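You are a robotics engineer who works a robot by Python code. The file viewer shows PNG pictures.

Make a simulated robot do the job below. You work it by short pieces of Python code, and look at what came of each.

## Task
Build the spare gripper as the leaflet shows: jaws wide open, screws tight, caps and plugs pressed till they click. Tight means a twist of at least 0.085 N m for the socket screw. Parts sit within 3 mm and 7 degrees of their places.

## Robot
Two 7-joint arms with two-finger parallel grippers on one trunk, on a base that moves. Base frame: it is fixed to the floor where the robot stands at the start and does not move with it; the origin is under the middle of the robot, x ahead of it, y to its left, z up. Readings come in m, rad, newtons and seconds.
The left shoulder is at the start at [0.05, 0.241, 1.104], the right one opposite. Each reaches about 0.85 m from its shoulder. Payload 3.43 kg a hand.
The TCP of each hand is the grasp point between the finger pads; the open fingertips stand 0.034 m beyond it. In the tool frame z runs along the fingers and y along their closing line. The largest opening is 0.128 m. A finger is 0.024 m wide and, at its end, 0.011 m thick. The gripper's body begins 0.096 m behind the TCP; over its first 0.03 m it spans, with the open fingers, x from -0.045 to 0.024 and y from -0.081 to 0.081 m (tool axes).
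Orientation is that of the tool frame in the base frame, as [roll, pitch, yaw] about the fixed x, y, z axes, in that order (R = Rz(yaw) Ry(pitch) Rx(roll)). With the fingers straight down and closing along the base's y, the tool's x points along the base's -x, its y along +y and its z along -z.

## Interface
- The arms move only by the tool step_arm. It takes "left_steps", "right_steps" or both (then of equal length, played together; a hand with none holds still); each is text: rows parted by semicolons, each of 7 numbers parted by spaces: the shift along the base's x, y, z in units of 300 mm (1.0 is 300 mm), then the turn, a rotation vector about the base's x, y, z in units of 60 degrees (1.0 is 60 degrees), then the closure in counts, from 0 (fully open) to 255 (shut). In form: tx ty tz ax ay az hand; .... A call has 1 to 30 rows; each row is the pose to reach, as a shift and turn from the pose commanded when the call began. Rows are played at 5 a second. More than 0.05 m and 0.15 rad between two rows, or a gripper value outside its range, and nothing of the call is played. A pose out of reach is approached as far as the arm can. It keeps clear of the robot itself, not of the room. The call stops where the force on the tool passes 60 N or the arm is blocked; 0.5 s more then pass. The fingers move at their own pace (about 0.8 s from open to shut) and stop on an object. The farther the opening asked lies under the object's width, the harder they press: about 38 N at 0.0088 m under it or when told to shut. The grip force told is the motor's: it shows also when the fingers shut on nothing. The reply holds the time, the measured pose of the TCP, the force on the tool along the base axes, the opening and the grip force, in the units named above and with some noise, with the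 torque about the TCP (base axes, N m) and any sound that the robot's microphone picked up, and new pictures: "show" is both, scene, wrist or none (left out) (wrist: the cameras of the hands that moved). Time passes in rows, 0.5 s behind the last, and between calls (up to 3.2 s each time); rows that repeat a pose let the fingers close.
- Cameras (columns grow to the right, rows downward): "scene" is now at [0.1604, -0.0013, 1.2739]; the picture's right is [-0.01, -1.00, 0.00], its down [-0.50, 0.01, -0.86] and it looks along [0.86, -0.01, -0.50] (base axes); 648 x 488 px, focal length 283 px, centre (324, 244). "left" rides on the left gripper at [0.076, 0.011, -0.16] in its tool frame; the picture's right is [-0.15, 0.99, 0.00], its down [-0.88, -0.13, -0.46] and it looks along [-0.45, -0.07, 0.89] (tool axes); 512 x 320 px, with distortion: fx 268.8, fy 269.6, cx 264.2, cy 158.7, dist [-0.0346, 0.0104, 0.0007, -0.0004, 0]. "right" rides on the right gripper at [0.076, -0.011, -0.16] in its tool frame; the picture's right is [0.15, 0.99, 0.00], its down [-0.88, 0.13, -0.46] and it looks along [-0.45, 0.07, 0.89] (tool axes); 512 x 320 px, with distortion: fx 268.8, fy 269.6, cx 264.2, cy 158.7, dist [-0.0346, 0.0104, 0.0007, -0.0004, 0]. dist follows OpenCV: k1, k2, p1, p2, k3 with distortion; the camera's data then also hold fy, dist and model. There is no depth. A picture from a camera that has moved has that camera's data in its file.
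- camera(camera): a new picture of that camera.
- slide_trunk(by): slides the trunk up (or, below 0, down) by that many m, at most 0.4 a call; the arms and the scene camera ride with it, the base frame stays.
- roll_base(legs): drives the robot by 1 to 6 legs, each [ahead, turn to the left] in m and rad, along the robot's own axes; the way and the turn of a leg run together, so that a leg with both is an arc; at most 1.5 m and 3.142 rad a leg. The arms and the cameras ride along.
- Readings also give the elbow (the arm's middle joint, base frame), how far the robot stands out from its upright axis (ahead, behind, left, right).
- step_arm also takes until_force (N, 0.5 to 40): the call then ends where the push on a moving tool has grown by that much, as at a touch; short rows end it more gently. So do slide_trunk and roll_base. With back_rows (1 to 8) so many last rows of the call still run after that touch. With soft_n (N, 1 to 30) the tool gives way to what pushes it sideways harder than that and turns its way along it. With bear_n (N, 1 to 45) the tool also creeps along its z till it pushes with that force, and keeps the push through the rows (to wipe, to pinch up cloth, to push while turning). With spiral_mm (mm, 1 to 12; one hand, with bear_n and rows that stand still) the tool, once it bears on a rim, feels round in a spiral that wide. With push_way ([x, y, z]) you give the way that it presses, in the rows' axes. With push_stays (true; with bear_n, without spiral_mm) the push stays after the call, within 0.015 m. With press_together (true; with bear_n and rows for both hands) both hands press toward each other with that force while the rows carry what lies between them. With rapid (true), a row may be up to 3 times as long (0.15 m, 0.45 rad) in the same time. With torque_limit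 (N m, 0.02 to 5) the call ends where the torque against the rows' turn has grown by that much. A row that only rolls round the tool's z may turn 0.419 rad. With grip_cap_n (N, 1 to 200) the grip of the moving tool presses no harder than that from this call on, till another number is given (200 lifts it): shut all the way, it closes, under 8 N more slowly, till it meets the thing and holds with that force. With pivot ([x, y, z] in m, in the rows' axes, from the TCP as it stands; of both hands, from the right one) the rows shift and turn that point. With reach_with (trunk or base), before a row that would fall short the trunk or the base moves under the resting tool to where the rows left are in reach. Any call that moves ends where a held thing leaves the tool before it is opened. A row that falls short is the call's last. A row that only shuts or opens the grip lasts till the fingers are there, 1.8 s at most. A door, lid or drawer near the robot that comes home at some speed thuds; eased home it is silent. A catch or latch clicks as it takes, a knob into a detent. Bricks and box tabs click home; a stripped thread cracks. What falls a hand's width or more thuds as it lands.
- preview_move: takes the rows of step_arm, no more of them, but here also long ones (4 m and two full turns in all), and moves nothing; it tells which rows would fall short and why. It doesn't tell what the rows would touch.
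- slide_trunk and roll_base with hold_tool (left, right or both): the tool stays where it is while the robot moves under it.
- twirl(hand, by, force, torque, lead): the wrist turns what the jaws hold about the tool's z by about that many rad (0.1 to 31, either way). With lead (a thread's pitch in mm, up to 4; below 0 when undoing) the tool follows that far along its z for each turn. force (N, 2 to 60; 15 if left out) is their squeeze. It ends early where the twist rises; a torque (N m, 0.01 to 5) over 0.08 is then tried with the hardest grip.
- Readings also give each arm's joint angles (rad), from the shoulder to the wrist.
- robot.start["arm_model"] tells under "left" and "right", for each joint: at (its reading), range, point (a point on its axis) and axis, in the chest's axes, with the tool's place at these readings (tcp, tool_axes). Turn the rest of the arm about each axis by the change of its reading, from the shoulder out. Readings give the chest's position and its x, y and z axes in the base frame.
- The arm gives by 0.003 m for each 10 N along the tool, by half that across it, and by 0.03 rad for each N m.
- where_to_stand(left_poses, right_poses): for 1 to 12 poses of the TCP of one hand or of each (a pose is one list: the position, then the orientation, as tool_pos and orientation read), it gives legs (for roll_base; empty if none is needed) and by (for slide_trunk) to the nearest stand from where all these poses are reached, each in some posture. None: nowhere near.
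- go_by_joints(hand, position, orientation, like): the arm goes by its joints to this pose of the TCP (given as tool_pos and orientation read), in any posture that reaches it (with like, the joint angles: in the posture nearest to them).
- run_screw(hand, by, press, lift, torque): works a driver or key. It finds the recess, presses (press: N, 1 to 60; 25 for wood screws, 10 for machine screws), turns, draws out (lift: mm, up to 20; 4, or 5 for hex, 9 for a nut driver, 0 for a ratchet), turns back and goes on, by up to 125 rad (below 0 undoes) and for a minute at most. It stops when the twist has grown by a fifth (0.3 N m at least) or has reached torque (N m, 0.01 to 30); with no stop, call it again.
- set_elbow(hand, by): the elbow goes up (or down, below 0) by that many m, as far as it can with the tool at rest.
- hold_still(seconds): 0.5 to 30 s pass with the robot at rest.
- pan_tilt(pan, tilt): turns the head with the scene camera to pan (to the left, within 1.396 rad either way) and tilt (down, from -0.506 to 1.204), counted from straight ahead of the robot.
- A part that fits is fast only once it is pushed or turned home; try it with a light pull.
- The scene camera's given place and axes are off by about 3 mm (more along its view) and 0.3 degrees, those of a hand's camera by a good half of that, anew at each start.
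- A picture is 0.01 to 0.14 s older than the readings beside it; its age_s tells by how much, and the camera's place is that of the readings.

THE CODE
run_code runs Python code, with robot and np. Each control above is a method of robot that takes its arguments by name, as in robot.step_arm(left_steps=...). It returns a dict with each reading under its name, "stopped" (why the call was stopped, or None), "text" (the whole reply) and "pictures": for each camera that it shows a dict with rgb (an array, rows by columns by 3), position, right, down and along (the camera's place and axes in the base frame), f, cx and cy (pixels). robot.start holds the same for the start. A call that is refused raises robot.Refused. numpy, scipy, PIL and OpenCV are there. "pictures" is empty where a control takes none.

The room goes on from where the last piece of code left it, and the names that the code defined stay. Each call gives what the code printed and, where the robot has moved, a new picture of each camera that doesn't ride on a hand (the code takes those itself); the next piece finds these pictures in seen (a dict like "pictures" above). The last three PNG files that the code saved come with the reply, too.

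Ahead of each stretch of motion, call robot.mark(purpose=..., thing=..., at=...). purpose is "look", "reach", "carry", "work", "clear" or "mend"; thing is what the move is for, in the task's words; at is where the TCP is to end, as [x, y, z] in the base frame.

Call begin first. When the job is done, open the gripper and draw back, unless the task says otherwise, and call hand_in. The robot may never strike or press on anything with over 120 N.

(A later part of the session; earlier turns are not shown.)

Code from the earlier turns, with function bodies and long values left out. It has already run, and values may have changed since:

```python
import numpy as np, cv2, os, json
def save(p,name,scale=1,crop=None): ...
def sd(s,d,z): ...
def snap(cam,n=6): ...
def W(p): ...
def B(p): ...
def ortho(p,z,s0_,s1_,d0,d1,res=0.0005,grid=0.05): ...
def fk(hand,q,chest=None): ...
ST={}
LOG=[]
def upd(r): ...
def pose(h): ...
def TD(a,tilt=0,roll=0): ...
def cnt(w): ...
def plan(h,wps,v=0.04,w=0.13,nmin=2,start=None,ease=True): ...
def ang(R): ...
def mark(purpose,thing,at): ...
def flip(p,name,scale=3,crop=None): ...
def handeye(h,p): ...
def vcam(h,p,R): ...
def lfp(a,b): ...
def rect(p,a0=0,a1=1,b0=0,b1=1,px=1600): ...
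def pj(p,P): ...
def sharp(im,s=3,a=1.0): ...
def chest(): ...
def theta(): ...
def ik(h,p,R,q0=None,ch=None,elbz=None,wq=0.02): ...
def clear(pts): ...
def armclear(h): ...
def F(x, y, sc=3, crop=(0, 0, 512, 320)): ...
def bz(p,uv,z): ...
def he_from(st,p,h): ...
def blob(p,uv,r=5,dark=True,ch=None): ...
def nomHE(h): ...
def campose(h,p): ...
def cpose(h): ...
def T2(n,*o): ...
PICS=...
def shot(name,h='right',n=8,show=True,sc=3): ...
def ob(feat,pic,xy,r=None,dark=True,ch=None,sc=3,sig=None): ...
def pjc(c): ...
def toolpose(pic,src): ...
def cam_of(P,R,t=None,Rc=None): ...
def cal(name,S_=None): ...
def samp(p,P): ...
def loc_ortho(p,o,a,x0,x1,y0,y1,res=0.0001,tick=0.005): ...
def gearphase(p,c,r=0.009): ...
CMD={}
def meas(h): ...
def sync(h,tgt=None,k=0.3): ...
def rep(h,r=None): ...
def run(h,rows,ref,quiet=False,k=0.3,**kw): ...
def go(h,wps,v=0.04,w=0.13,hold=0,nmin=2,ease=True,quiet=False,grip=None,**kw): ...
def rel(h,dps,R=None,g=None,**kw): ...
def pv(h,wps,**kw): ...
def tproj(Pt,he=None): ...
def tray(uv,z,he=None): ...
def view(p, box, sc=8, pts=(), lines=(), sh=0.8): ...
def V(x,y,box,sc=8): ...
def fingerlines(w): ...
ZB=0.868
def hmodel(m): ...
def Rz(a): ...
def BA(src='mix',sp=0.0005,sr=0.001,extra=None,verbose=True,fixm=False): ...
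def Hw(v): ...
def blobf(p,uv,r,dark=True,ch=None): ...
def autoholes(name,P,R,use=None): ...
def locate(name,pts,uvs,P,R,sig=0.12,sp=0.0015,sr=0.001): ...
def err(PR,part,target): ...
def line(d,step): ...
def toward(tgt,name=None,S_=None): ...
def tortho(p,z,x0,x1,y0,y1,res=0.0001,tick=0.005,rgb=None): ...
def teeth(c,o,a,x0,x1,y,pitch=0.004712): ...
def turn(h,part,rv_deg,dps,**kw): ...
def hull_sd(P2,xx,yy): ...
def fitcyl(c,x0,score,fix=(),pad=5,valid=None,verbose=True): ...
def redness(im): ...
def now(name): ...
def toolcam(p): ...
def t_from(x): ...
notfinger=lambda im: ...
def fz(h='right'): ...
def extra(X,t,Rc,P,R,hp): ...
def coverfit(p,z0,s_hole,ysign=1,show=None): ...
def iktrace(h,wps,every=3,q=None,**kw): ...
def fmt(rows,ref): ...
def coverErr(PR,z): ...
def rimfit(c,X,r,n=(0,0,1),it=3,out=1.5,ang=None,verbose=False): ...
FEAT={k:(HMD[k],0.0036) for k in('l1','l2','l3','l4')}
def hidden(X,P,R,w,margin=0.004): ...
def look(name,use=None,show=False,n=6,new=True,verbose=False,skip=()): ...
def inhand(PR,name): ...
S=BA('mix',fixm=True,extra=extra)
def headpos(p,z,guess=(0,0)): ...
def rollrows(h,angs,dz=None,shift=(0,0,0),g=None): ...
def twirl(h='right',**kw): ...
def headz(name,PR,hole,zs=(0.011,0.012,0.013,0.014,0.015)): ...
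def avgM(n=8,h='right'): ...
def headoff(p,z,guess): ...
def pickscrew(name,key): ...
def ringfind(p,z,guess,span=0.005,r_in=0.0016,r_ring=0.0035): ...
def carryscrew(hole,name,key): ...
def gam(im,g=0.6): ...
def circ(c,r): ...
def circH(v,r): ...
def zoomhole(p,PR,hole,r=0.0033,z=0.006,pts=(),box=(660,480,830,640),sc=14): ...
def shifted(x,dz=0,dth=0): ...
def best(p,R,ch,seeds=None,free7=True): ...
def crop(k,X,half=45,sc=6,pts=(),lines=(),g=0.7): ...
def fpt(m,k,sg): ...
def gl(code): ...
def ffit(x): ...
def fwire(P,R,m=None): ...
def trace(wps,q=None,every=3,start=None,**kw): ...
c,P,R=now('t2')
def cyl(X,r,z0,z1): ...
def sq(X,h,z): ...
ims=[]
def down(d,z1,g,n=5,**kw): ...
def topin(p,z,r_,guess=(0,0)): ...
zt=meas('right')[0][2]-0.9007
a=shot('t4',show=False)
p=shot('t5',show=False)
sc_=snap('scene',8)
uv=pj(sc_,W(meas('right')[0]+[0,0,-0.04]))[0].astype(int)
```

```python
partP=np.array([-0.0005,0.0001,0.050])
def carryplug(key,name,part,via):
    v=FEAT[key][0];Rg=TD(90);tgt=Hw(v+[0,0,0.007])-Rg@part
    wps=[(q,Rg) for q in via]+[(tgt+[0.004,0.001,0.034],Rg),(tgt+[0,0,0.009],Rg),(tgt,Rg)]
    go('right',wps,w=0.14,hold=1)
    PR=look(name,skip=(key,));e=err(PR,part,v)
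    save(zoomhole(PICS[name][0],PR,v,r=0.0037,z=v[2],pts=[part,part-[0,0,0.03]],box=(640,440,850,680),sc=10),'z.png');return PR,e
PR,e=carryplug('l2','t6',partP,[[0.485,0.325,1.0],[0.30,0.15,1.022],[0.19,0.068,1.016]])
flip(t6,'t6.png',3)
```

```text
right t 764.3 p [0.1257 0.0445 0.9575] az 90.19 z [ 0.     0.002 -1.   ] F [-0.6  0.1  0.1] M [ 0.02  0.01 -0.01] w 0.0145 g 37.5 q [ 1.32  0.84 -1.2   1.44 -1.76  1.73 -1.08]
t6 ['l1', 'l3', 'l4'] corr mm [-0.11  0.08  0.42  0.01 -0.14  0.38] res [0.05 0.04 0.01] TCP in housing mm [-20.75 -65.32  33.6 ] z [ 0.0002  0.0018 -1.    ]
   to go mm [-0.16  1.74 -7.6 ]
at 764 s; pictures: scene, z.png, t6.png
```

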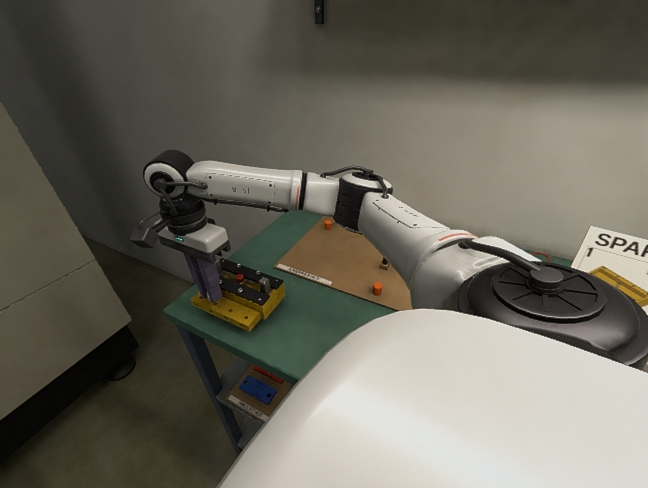

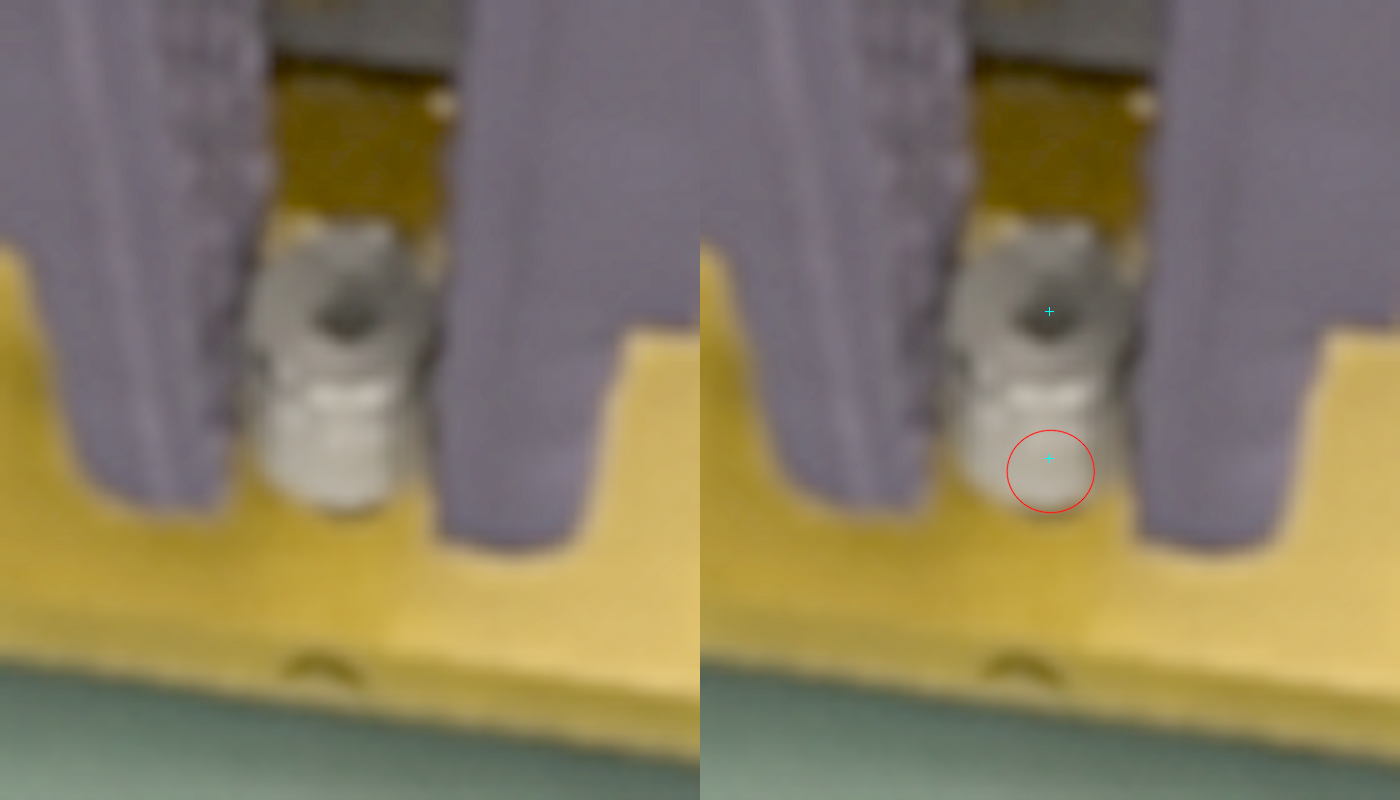

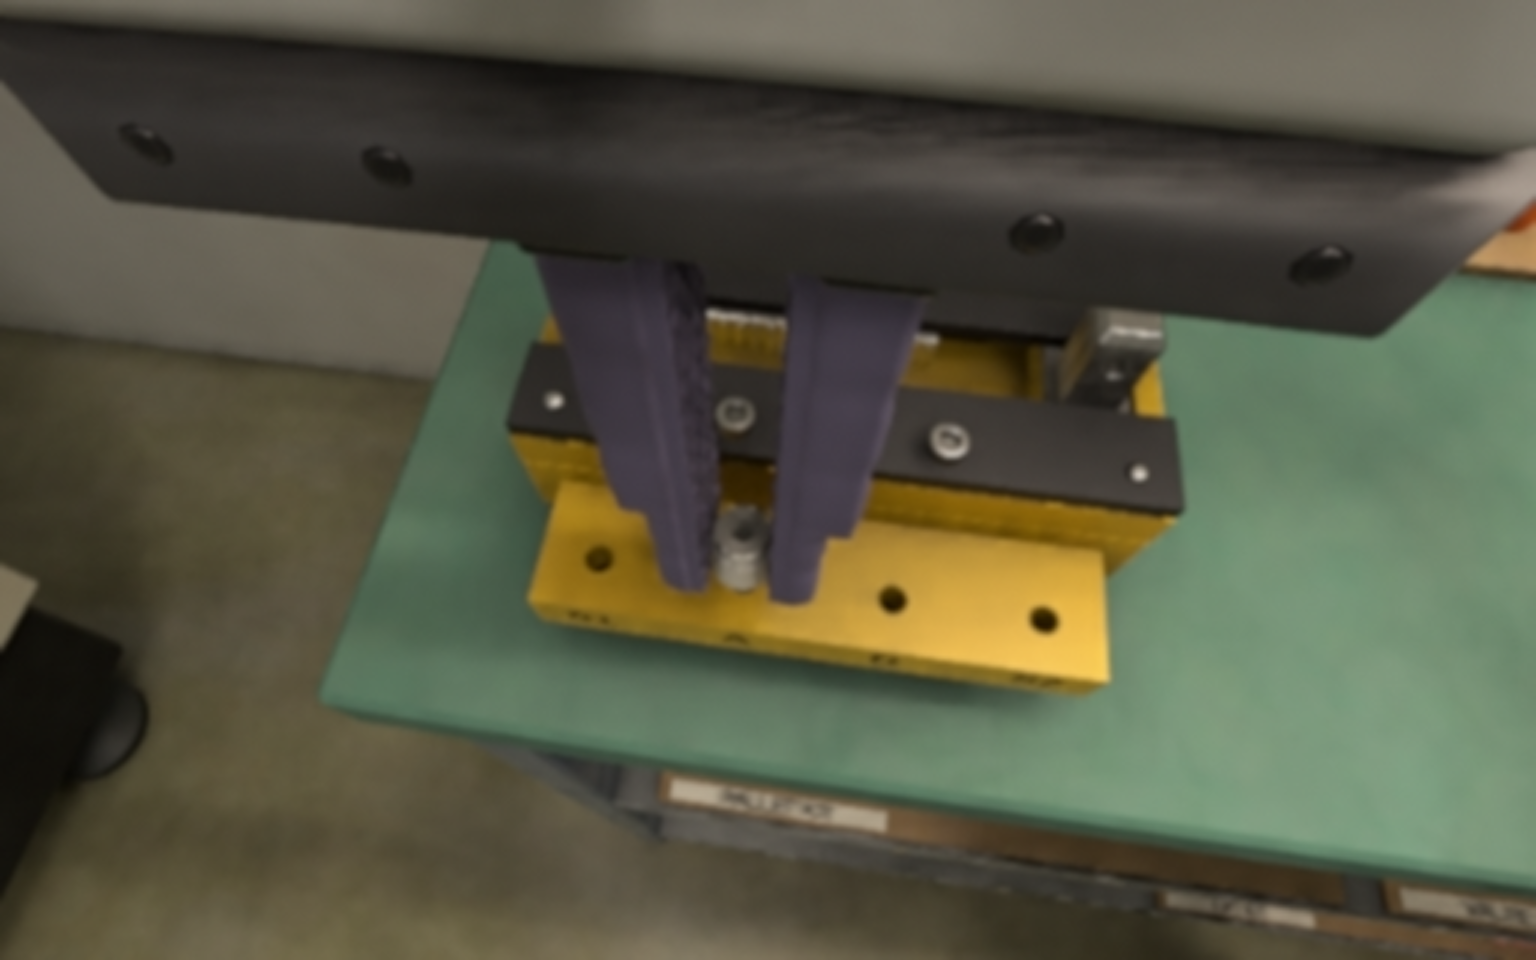

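```python
def lower(e,zs,f=4,k=0.85):
    return rel('right',[np.r_[e[:2]*k*min(1,(i+1)/2),-z*1e-3] for i,z in enumerate(zs)],until_force=f)
r=lower(e,[1,2.5,4.5,6.5,8.5,10.5,12.5,14.5,16.5,18.5,20])
PR=look('t7',skip=('l2',));e=err(PR,partP,FEAT['l2'][0])
save(zoomhole(t7,PR,FEAT['l2'][0],r=0.007,z=-0.024,pts=[partP,partP-[0,0,0.03]],box=(640,440,850,680),sc=10),'z.png')
ims=[crop(k,X,half=80,sc=4) for k,X in (('h9',[0.146,0.11,0.88]),('h8',[0.146,0.11,0.88]))]
ims+=[crop(k,[0.146,0.11,0.88],half=80,sc=4,lines=[circH([0,0,-0.063],0.05),circH([0,0,-0.063],0.06)]) for k in ('h9','h8')]
save(np.vstack([np.hstack(ims[:2]),np.hstack(ims[2:])]),'z1.png')
```

```text
right t 766.4 p [0.1262 0.0471 0.9489] az 90.22 z [-0.001  0.003 -1.   ] F [-1.7 -0.3 -0.8] M [ 0.02  0.07 -0.01] w 0.0145 g 38.1 q [ 1.3   0.85 -1.2   1.44 -1.77  1.71 -1.08]
   >> stopped in row 8 (right hand): the force on the tool changed by as much as was asked; the commanded pose now lies on the row's line, as far along as the tool got
too few holes ['l4']
   to go mm [-0.67 -0.87  1.45]
at 766 s; pictures: scene, z.png, z1.png
```

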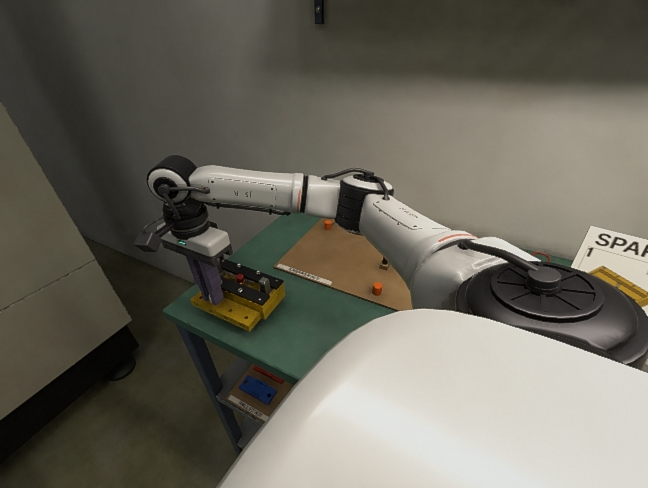

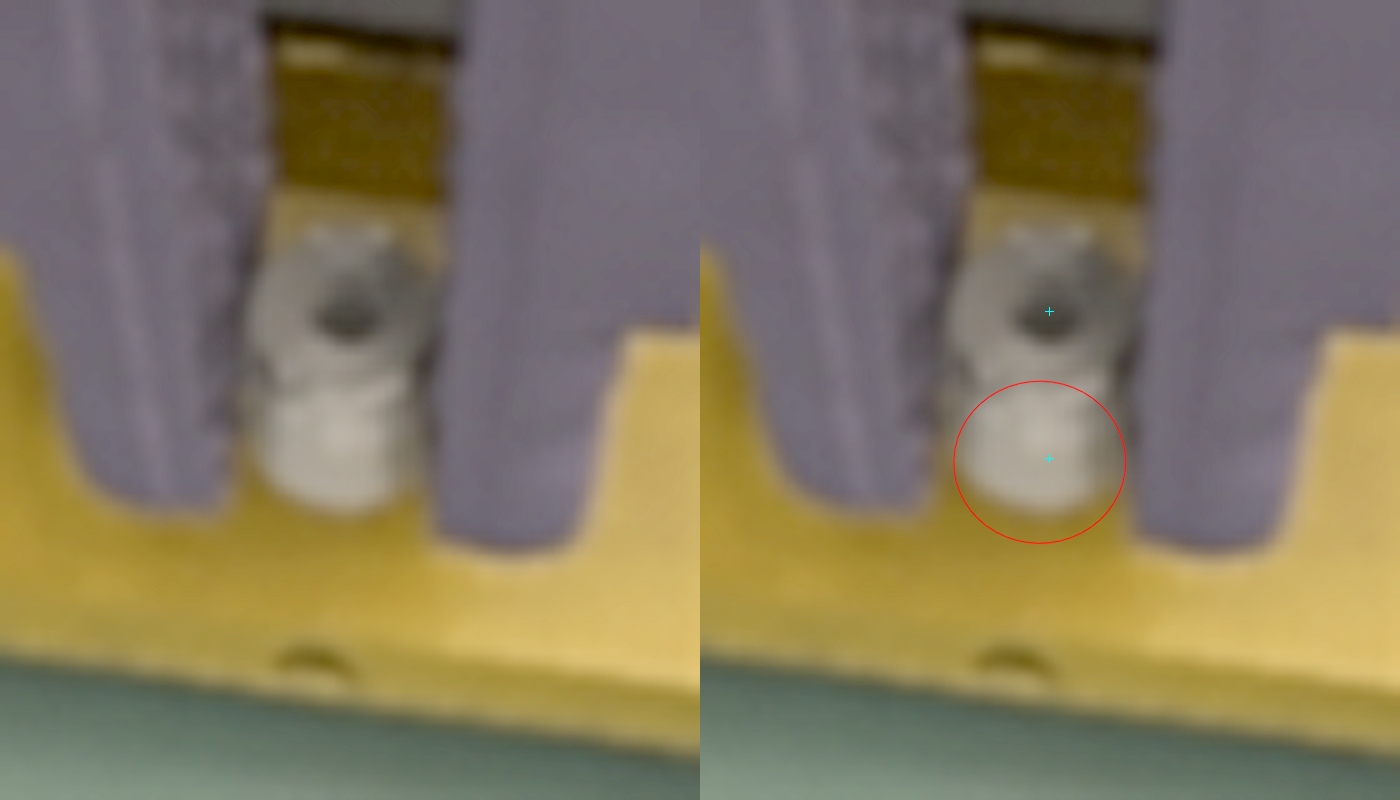

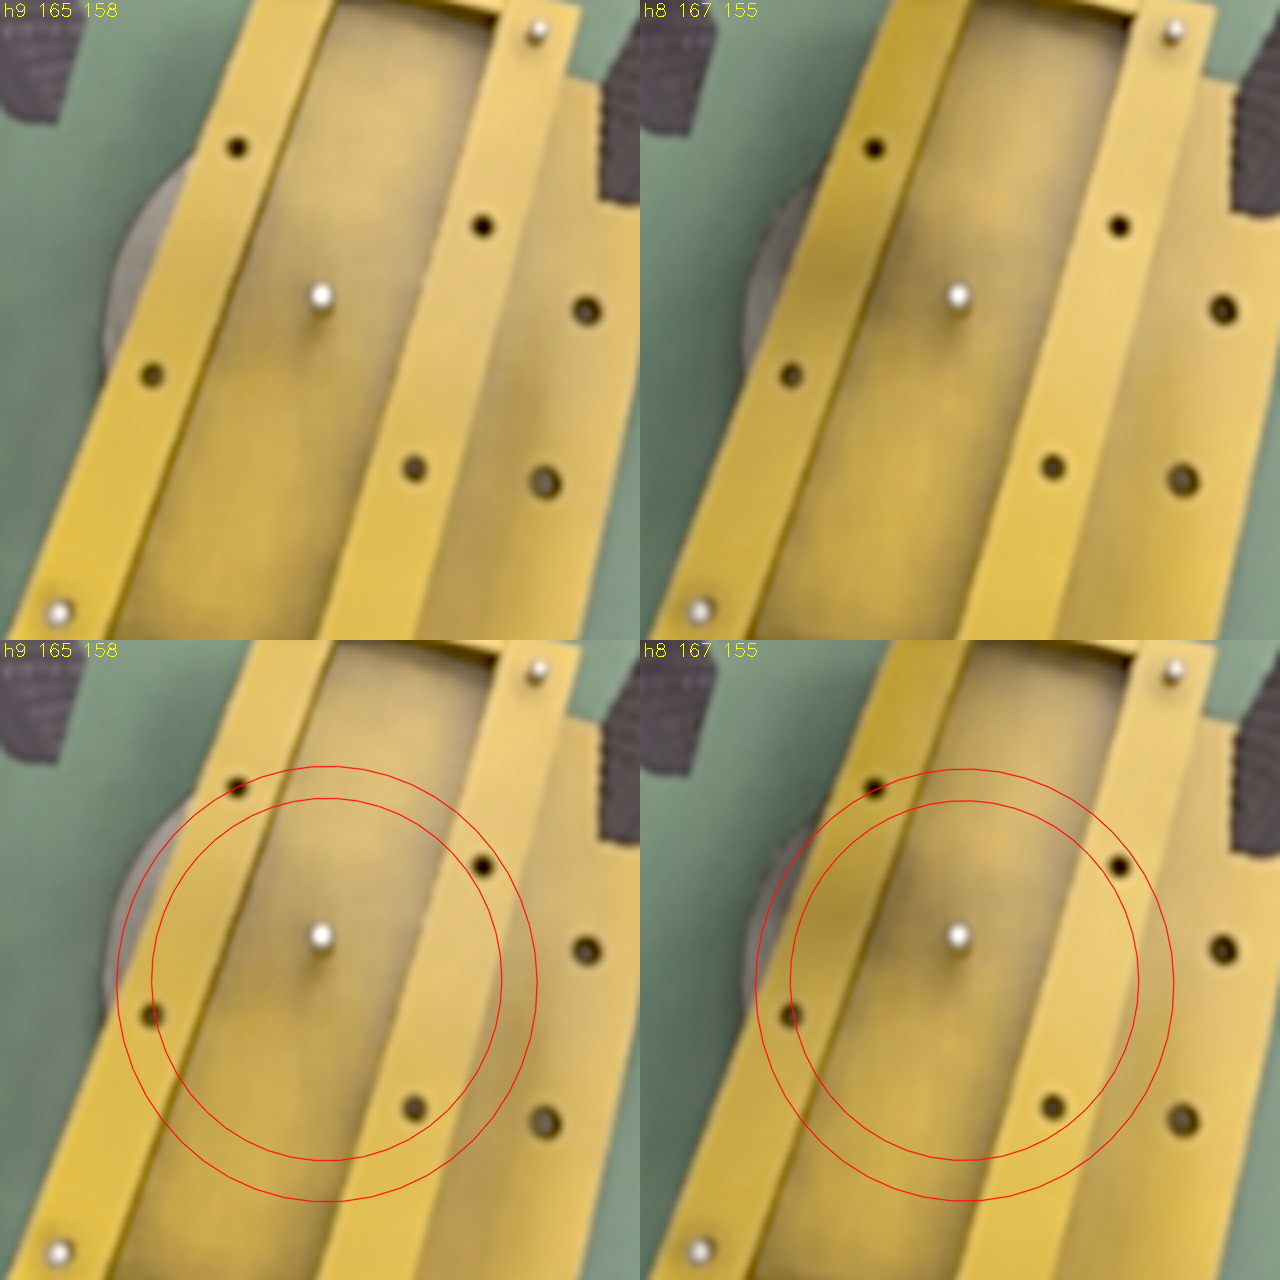

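```python
hidden.__defaults__=(0.0015,)
PR=look('t7',skip=('l2',),new=False,verbose=True,show=True);e=err(PR,partP,FEAT['l2'][0])
print(LOG[-1]['text'])
```

```text
rim [0.0834 0.0467 0.9003] r 3.90 n 48 mad 0.03
rim [0.1674 0.0471 0.9003] r 3.77 n 48 mad 0.02
rim [0.2094 0.0472 0.9003] r 3.74 n 48 mad 0.05
t7 ['l1', 'l3', 'l4'] corr mm [-0.17 -0.48 -0.15 -0.02  0.1  -0.22] res [0.03 0.03 0.  ] TCP in housing mm [-20.33 -63.25  24.39] z [-0.0016  0.0028 -1.    ]
   to go mm [-0.49 -0.39  1.61]
t: 766.4
left_tool_pos: [0.3564, -0.2489, 1.244]
left_orientation: [-3.139, -0.002, -0.78]
left_force: [0.1, -0.2, -0.6]
left_torque: [0.01, 0.02, -0.02]
left_width: 0.1279
left_grip_force: 0.1
left_joint angles: [2.225, 0.742, -1.513, 1.656, 2.138, -1.998, 1.061]
left_elbow: [0.3006, -0.5103, 1.3446]
right_tool_pos: [0.6344, 0.2279, 0.9493]
right_orientation: [3.14, 0.004, -2.294]
right_force: [-1.5, 0.9, -0.8]
right_torque: [0.06, 0.04, -0.01]
right_width: 0.0145
right_grip_force: 38.1
right_joint angles: [1.302, 0.846, -1.199, 1.445, -1.772, 1.714, -1.08]
right_elbow: [0.9176, 0.1385, 1.1463]
right joints allow a turn about the tool's z of: [4.189, -1.92]
trunk travel left (down, up): [-0.369, 0.033]
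robot x, y, heading: [0.7826, -0.3695, 2.358]
stands out: [0.594, 0.28, 0.499, 0.53]
chest position: [0.7807, -0.3722, 1.197]
chest axes: [[-0.7078, 0.7065, -0.0001], [-0.7065, -0.7078, 0.0], [0.0, 0.0001, 1.0]]
head pan, tilt: [-1.049, 0.621]
stopped in row 8 (right hand): the force on the tool changed by as much as was asked; the commanded pose now lies on the row's line, as far along as the tool got
at 766 s; pictures: t7.png
```

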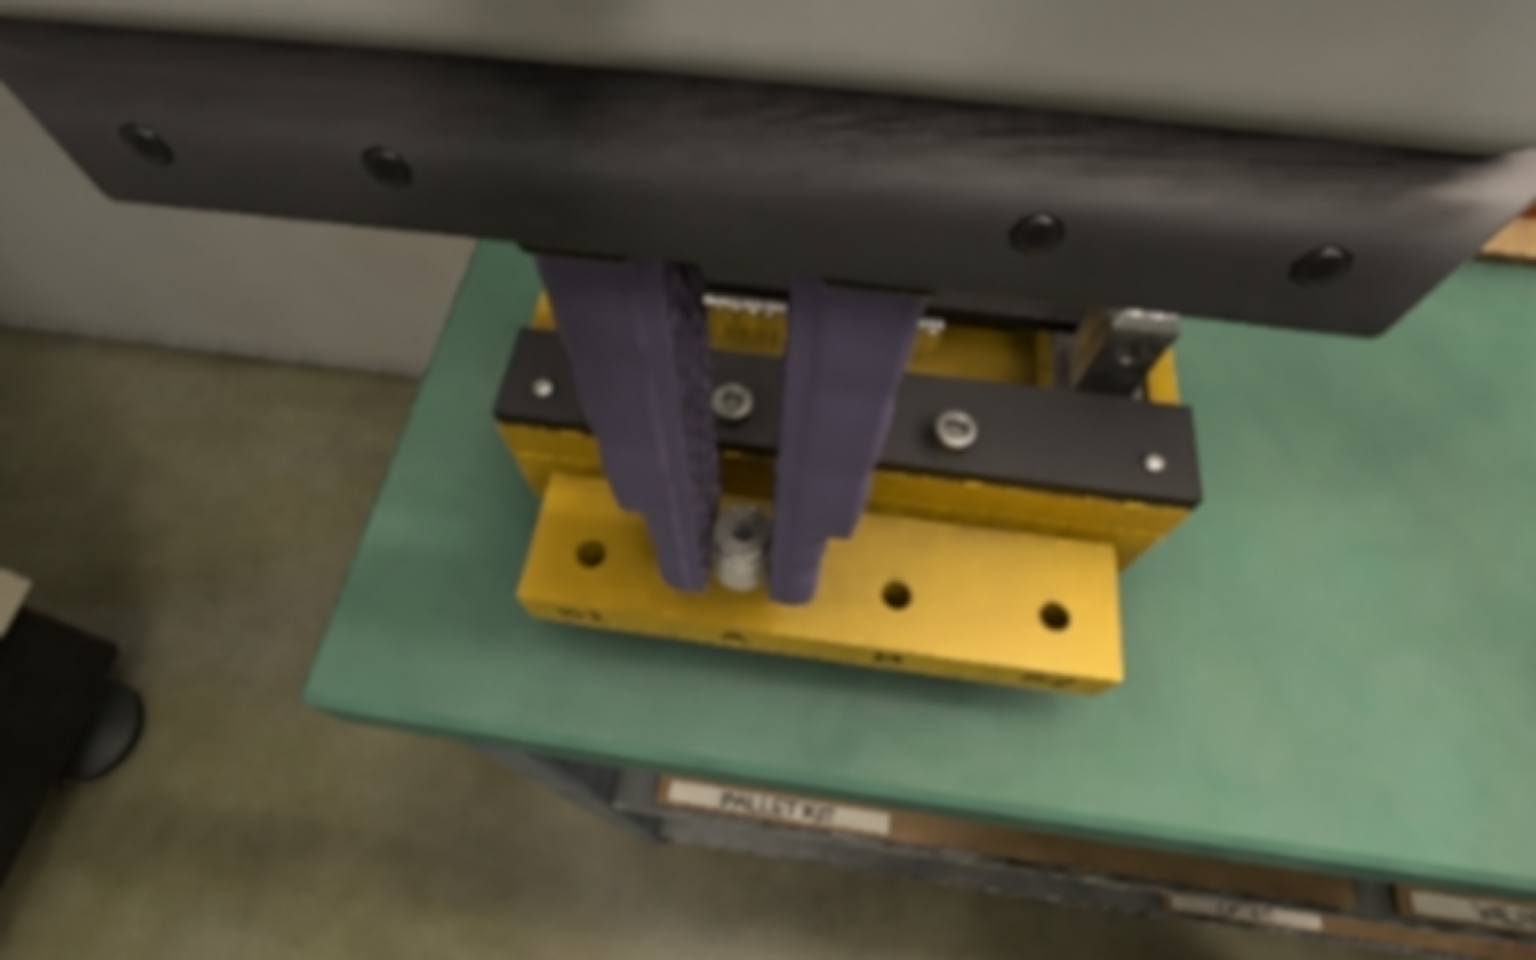

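```python
mark('work','white plug 1: press it in until it clicks',Hw([-0.021,-0.063,0.016]))
r=rel('right',[np.r_[e[:2]*0.8,-z*1e-3] for z in (0,1,2.5,4,5.5,7,8.5,10,11.5)],until_force=8)
PR=look('t8',skip=('l2',));e=err(PR,partP,FEAT['l2'][0])
save(zoomhole(t8,PR,FEAT['l2'][0],r=0.007,z=-0.024,pts=[partP,partP-[0,0,0.03]],box=(640,440,850,680),sc=10),'z.png')
```

```text
right t 768.5 p [0.1263 0.0466 0.9391] az 90.13 z [-0.002  0.005 -1.   ] F [-1.1  3.3  3.2] M [ 0.08  0.04 -0.02] w 0.0145 g 38.0 q [ 1.29  0.84 -1.21  1.44 -1.78  1.7  -1.08]
t8 ['l1', 'l3', 'l4'] corr mm [-0.32 -0.25  0.11 -0.01 -0.14  0.36] res [0.05 0.03 0.02] TCP in housing mm [-20.37 -63.48  14.9 ] z [-0.0015  0.0051 -1.    ]
   to go mm [-0.46 -0.28 11.09]
at 769 s; pictures: scene, z.png
```

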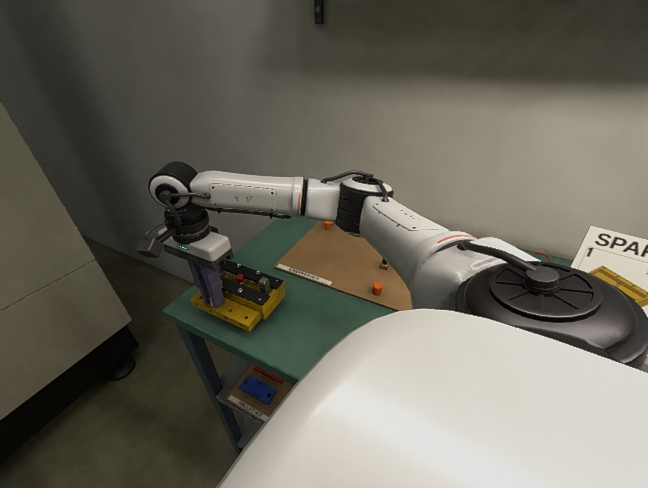

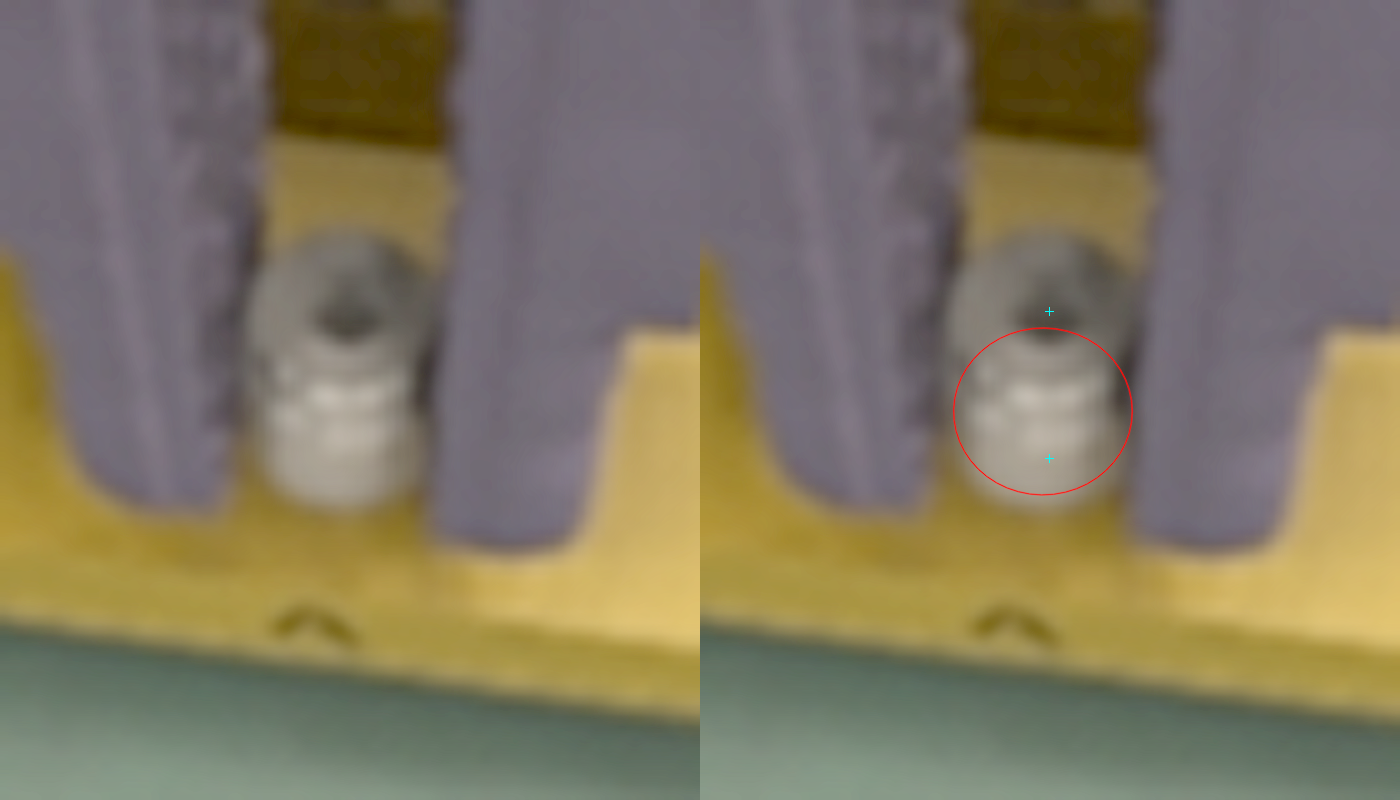

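```python
r=rel('right',[[0,0,0]]*8,bear_n=25)
PR=look('t9',skip=('l2',));e=err(PR,partP,FEAT['l2'][0]);print(topin(t9,0.02,0.0024))
save(zoomhole(t9,PR,FEAT['l2'][0],r=0.007,z=-0.024,pts=[partP,partP-[0,0,0.03]],box=(640,440,850,680),sc=10),'z.png')
```

```text
right t 770.5 p [0.1258 0.0474 0.9384] az 90.02 z [-0.007  0.009 -1.   ] F [ 2.8  4.1 25. ] M [ 0.15 -0.18  0.01] w 0.0145 g 38.0 q [ 1.28  0.84 -1.21  1.44 -1.79  1.69 -1.08]
   >> left_mean force: [0.11, 0.06, -0.04]
   >> right_mean force: [4.22, 1.98, 21.15]
   >> heard: snap
t9 ['l1', 'l3', 'l4'] corr mm [-0.05 -0.72 -0.37 -0.02 -0.23  0.81] res [0.08 0.04 0.07] TCP in housing mm [-20.58 -63.18  13.71] z [-0.0072  0.0092 -0.9999]
   to go mm [ 0.04 -0.78 12.28]
[0.0004 0.0003 0.02  ]
at 771 s; pictures: scene, z.png
```

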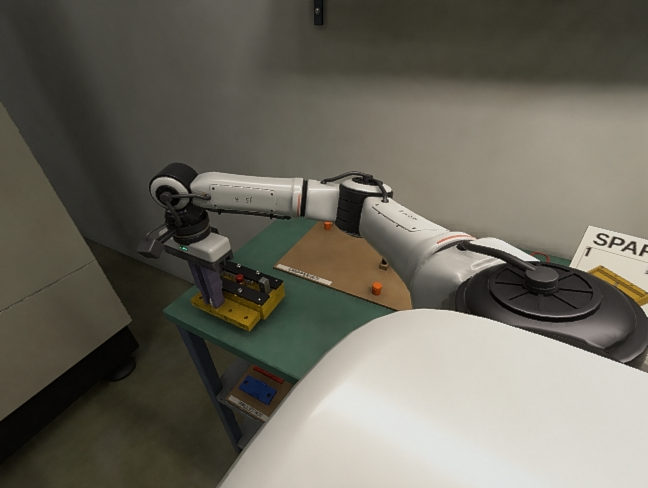

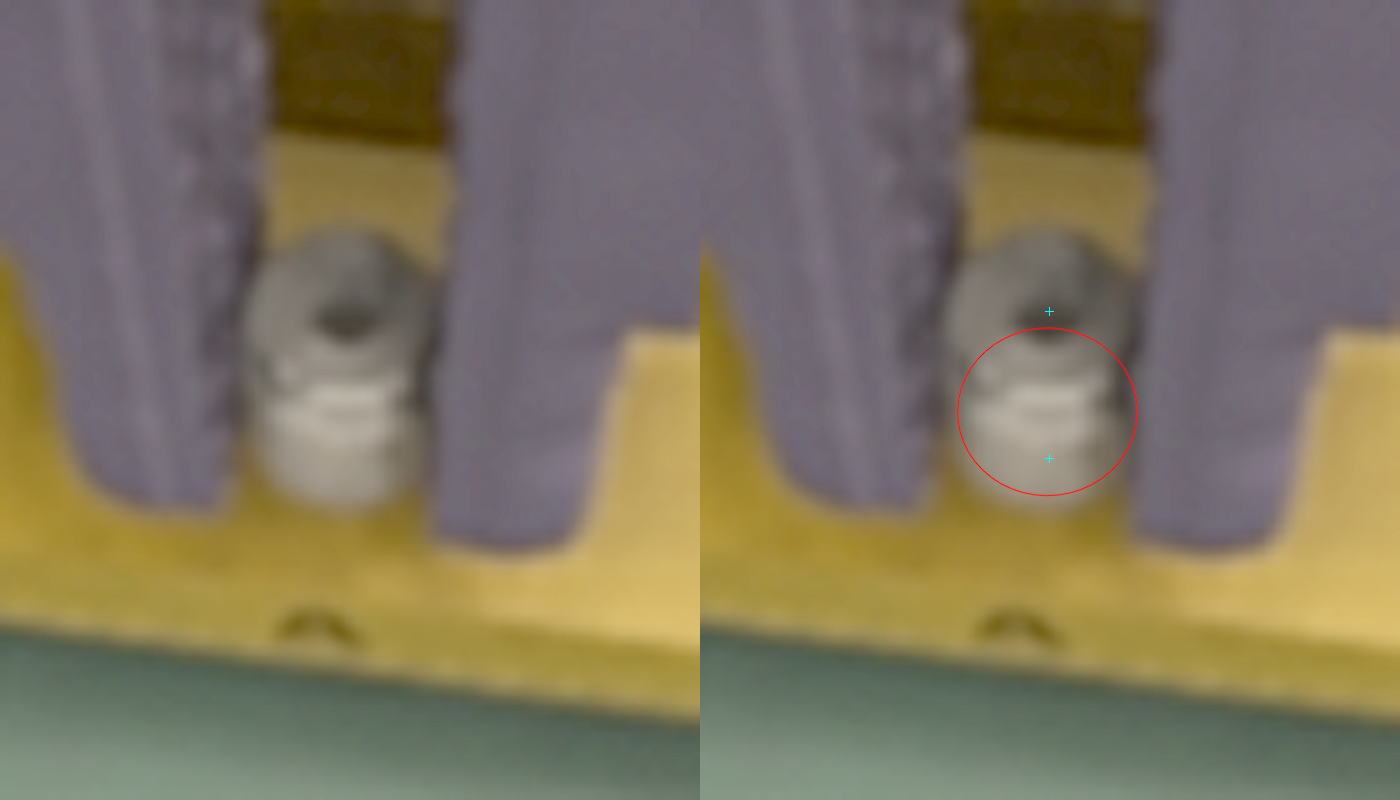

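```python
def pull(zs=(4,8,10.3,11.5,11.5),axis=(0,0,1)):
    z0=meas('right')[0].copy();r=rel('right',[np.array(axis)*z*1e-3 for z in zs]);sync('right');print('   rose mm',np.round((meas('right')[0]-z0)@np.array(axis)*1e3,2));return r
r=pull()
```

```text
right t 771.6 p [0.1252 0.046  0.9381] az 90.00 z [-0.004  0.007 -1.   ] F [-1.6  3.1  3.8] M [ 0.14  0.08 -0.01] w 0.0145 g 37.3 q [ 1.28  0.85 -1.21  1.45 -1.79  1.69 -1.08]
   rose mm -0.32
at 772 s; pictures: scene
```

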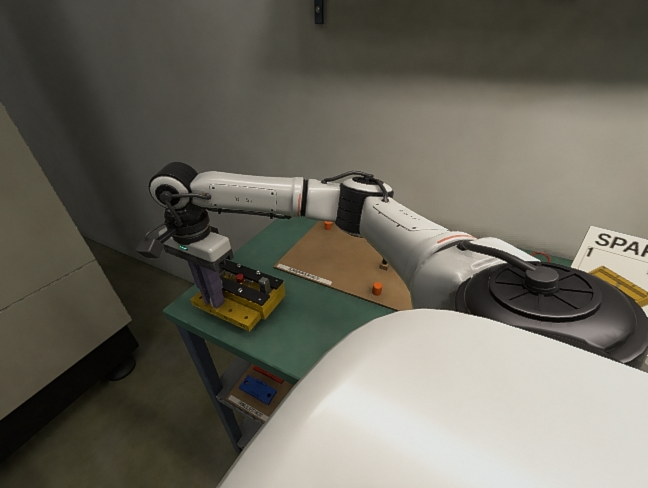

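```python
r=pull((2.5,4.5,4.5))
```

```text
right t 772.3 p [0.1252 0.046  0.9381] az 90.00 z [-0.003  0.007 -1.   ] F [-2.1  3.5 -2.4] M [0.11 0.15 0.02] w 0.0145 g 37.8 q [ 1.28  0.85 -1.21  1.45 -1.78  1.69 -1.08]
   rose mm 0.02
at 772 s; pictures: scene
```

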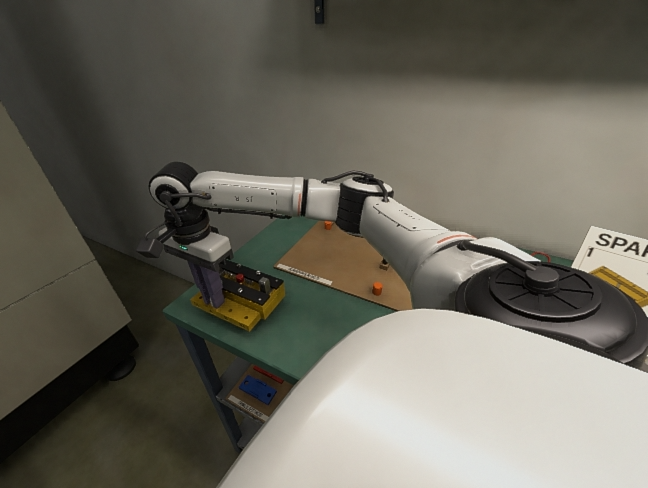

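```python
FEAT.pop('l2')
mark('clear','white plug 1',CMD['right'][0]+[0,0,0.05])
r=rel('right',[[0,0,0]],g=cnt(0.025));sync('right')
X=np.array([0.5820,0.3675,0.9007]);mark('reach','white plug 2',[X[0],X[1],0.92]);p0=CMD['right'][0]
wps=[(p0+[0.003,-0.002,0.04],TD(90)),([0.19,0.065,1.008],TD(90)),([0.33,0.17,1.015],TD(90)),([0.535,0.345,1.0],TD(90)),([X[0],X[1],0.972],TD(90)),([X[0],X[1],0.955],TD(90))]
q=trace(wps+[([X[0],X[1],0.92],TD(90))],w=0.14,every=4)
r=go('right',wps,w=0.14,hold=1);print('elbow',B(ST['right_elbow']),clear(fk('right',ST['right_joint angles'],chest())[2]))
p=shot('t10');P,R=meas('right');h=topin(p,P[2]-0.9007,0.0024,(R.T@(X-P))[:2]);print(h,P+R@h)
```

```text
right t 773.6 p [0.1253 0.0458 0.9383] az 90.01 z [-0.003  0.007 -1.   ] F [0.2 0.1 0. ] M [ 0.    0.   -0.02] w 0.0255 g 0.0 q [ 1.28  0.85 -1.21  1.45 -1.78  1.69 -1.08]
   >> left_mean force: [0.24, 0.09, 0.02]
   >> right_mean force: [0.41, 0.49, 0.01]
0 [0.1257 0.0445 0.9525] [ 1.31  0.85 -1.2   1.45 -1.77  1.72 -1.07] 0.0 elbow [0.396 0.17  1.147] [0.329 0.353]
4 [0.2159 0.0791 1.0103] [ 1.33  1.14 -1.11  1.81 -1.61  1.83 -1.  ] 0.0 elbow [0.47  0.221 1.172] [0.273 0.276]
8 [0.3261 0.1669 1.015 ] [ 1.28  1.63 -1.11  2.02 -1.48  1.72 -1.23] 0.0 elbow [0.612 0.248 1.205] [0.154 0.154]
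12 [0.4316 0.2623 1.0116] [ 1.31  2.03 -1.24  1.98 -1.43  1.6  -1.66] 0.0 elbow [0.729 0.217 1.235] [0.141 0.141]
16 [0.5371 0.3462 0.9996] [ 1.35  2.26 -1.39  1.78 -1.43  1.55 -2.09] 0.0 elbow [0.787 0.18  1.24 ] [0.163 0.135]
20 [0.582  0.3675 0.92  ] [ 1.43  2.3  -1.68  1.7  -1.5   1.34 -2.23] 0.0 elbow [0.8   0.172 1.222] [0.155 0.083]
least clearance 0.083
right t 778.0 p [0.5818 0.3668 0.9559] az 90.04 z [ 0.001 -0.002 -1.   ] F [-0.4  0.7 -0.7] M [-0.03  0.    0.  ] w 0.0255 g 0.1 q [ 1.37  2.31 -1.57  1.71 -1.45  1.41 -2.24]
elbow [0.8015 0.1711 1.2373] [0.168 0.105]
t10 cam-derived [0.5815 0.3668 0.9561] az 90.05 [ 0.0017 -0.0009 -1.    ]
[-0.0009  0.0001  0.0552] [0.5817 0.3675 0.9007]
at 778 s; pictures: scene, t10.png
```

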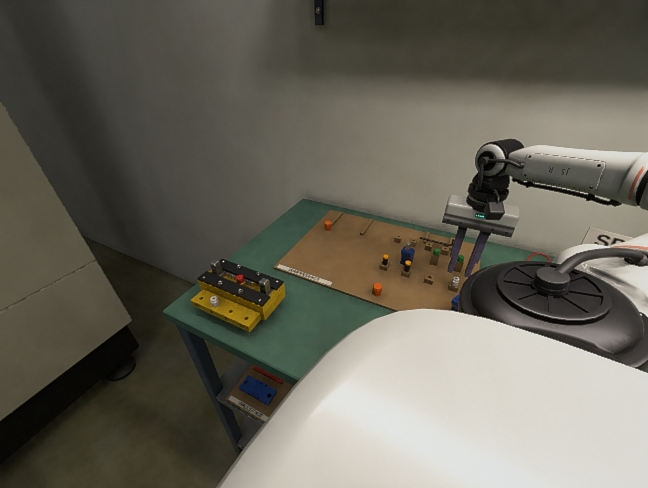

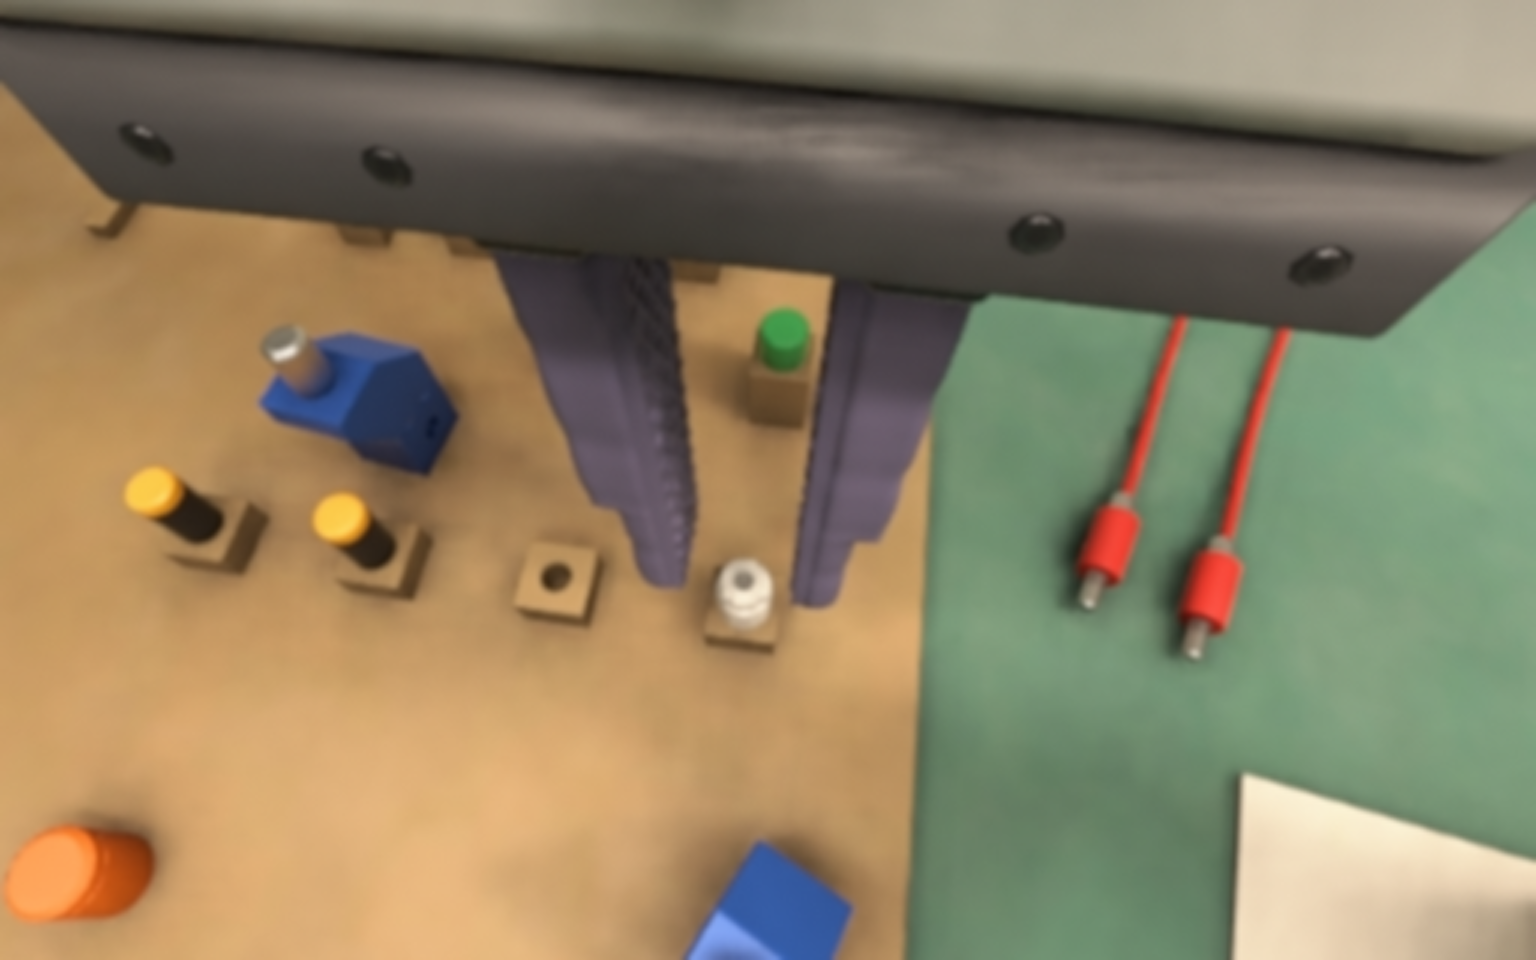

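```python
r=down([-0.0001,0.0005],0.920,cnt(0.024))
p=shot('t11',show=False);zt=meas('right')[0][2]-0.9007;h=topin(p,zt,0.0024);print(h,clear(fk('right',ST['right_joint angles'],chest())[2]))
if h is not None and abs(h[1])<0.0012 and abs(h[0])<0.003 and not r['stopped']:
    r=rel('right',[[0,0,0]],g=255)
    mark('carry','white plug 2 to the inner right hole of the ledge',Hw([0.021,-0.063,0.016]))
    r=rel('right',[[0,0,z] for z in (0.003,0.010,0.021,0.031,0.036)])
    a=shot('t12',show=False);h=topin(a,zt,0.0024);print(h)
    save(np.hstack([gam(view(q,(620,400,880,680),sc=9,pts=[tproj([0,0,0.02]),tproj([0,0,0.04]),tproj([0,0,0.05])])) for q in (p,a)]),'z.png')
```

```text
right t 779.3 p [0.5817 0.368  0.9212] az 90.10 z [ 0.002 -0.002 -1.   ] F [ 0.2 -1.1 -0.1] M [-0.   -0.01  0.03] w 0.024 g 0.0 q [ 1.38  2.29 -1.67  1.7  -1.48  1.32 -2.24]
t11 cam-derived [0.5819 0.368  0.9217] az 90.12 [ 0.0017 -0.0027 -1.    ]
[0.0007 0.0006 0.0205] [0.161 0.088]
right t 780.1 p [0.5818 0.368  0.9212] az 90.01 z [ 0.002 -0.002 -1.   ] F [ 0.5 -0.1  0.5] M [-0.03  0.    0.  ] w 0.0142 g 37.8 q [ 1.38  2.29 -1.67  1.7  -1.48  1.32 -2.24]
   >> left_mean force: [0.11, -0.06, 0.2]
   >> right_mean force: [0.03, -0.01, 0.31]
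right t 781.5 p [0.5837 0.366  0.9567] az 90.09 z [ 0.003 -0.001 -1.   ] F [-0.2 -0.6 -0.4] M [ 0.01 -0.01  0.  ] w 0.0142 g 38.7 q [ 1.36  2.32 -1.56  1.71 -1.45  1.41 -2.24]
t12 cam-derived [0.5835 0.3668 0.9573] az 90.03 [ 0.0025 -0.0016 -1.    ]
[0.0005 0.0001 0.0205]
at 782 s; pictures: scene, z.png
```

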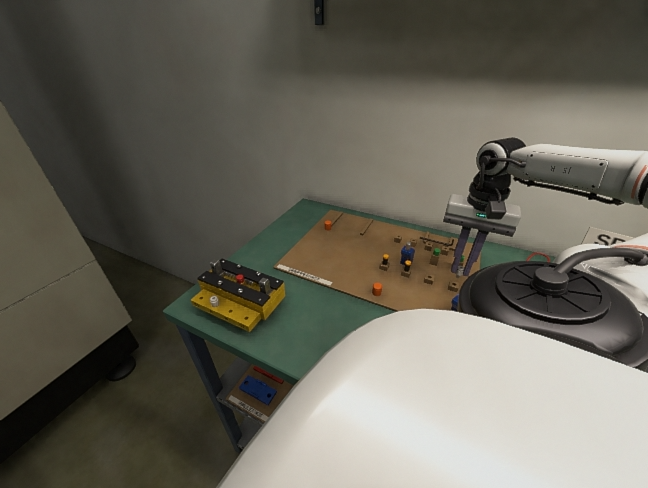

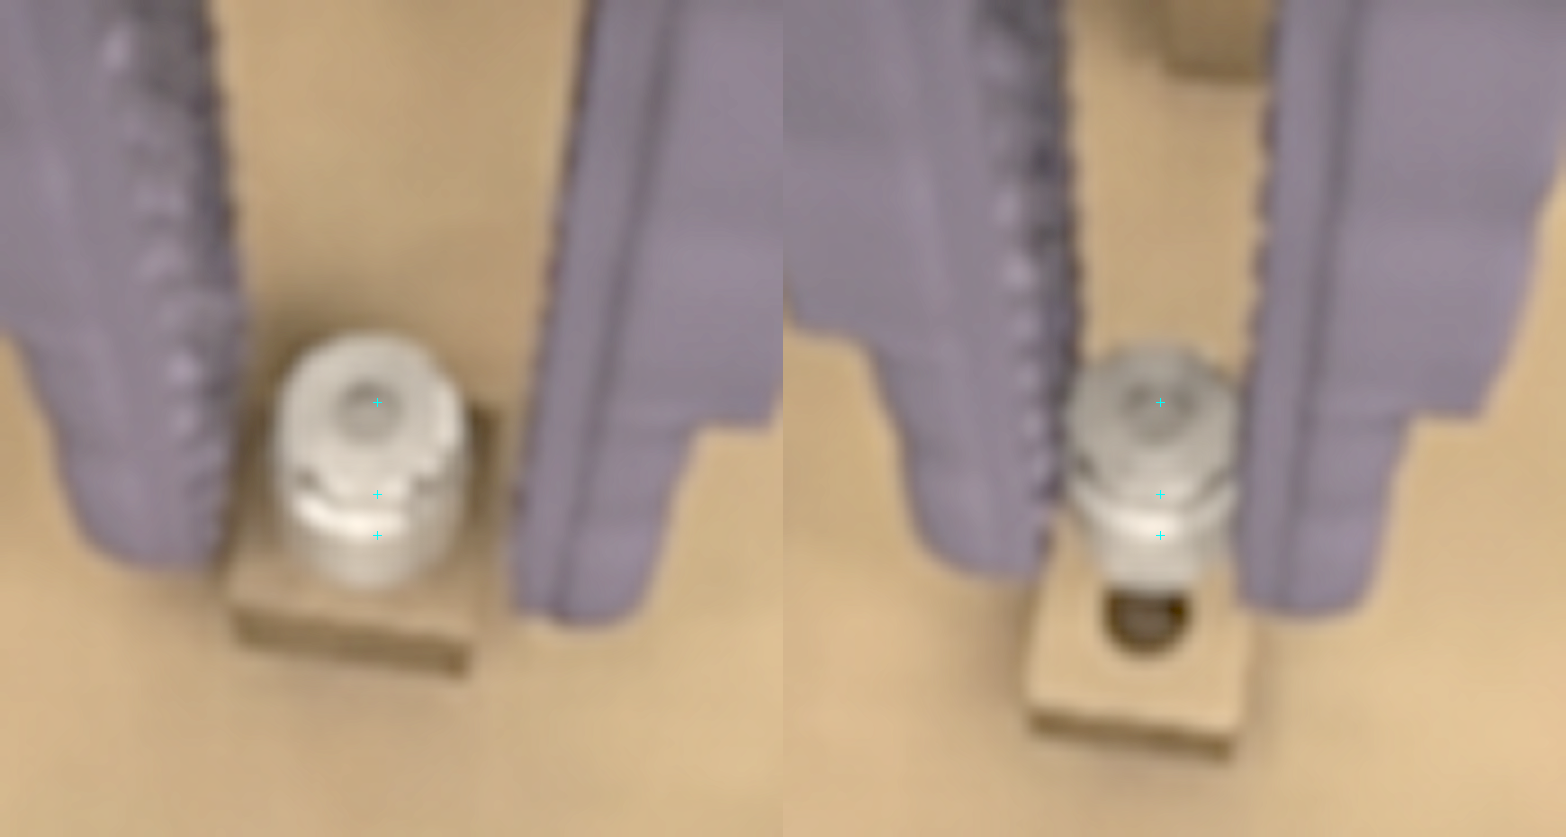

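```python
partP=np.array([0.0006,0.0004,0.049])
PR,e=carryplug('l3','t13',partP,[[0.535,0.34,1.0],[0.34,0.17,1.02],[0.225,0.068,1.012]])
```

```text
right t 785.7 p [0.168  0.0488 0.9581] az 90.11 z [ 0.002 -0.002 -1.   ] F [ 0.7 -0.2 -0.2] M [ 0.01 -0.01  0.01] w 0.0142 g 38.1 q [ 1.26  0.96 -1.14  1.65 -1.73  1.75 -1.  ]
t13 ['l1', 'l4'] corr mm [ 0.55 -0.1   0.14 -0.01 -0.11  0.24] res [0.02 0.02] TCP in housing mm [ 22.19 -61.33  33.94] z [ 0.0022 -0.0018 -1.    ]
   to go mm [-0.89 -0.99 -8.94]
at 786 s; pictures: scene, z.png
```

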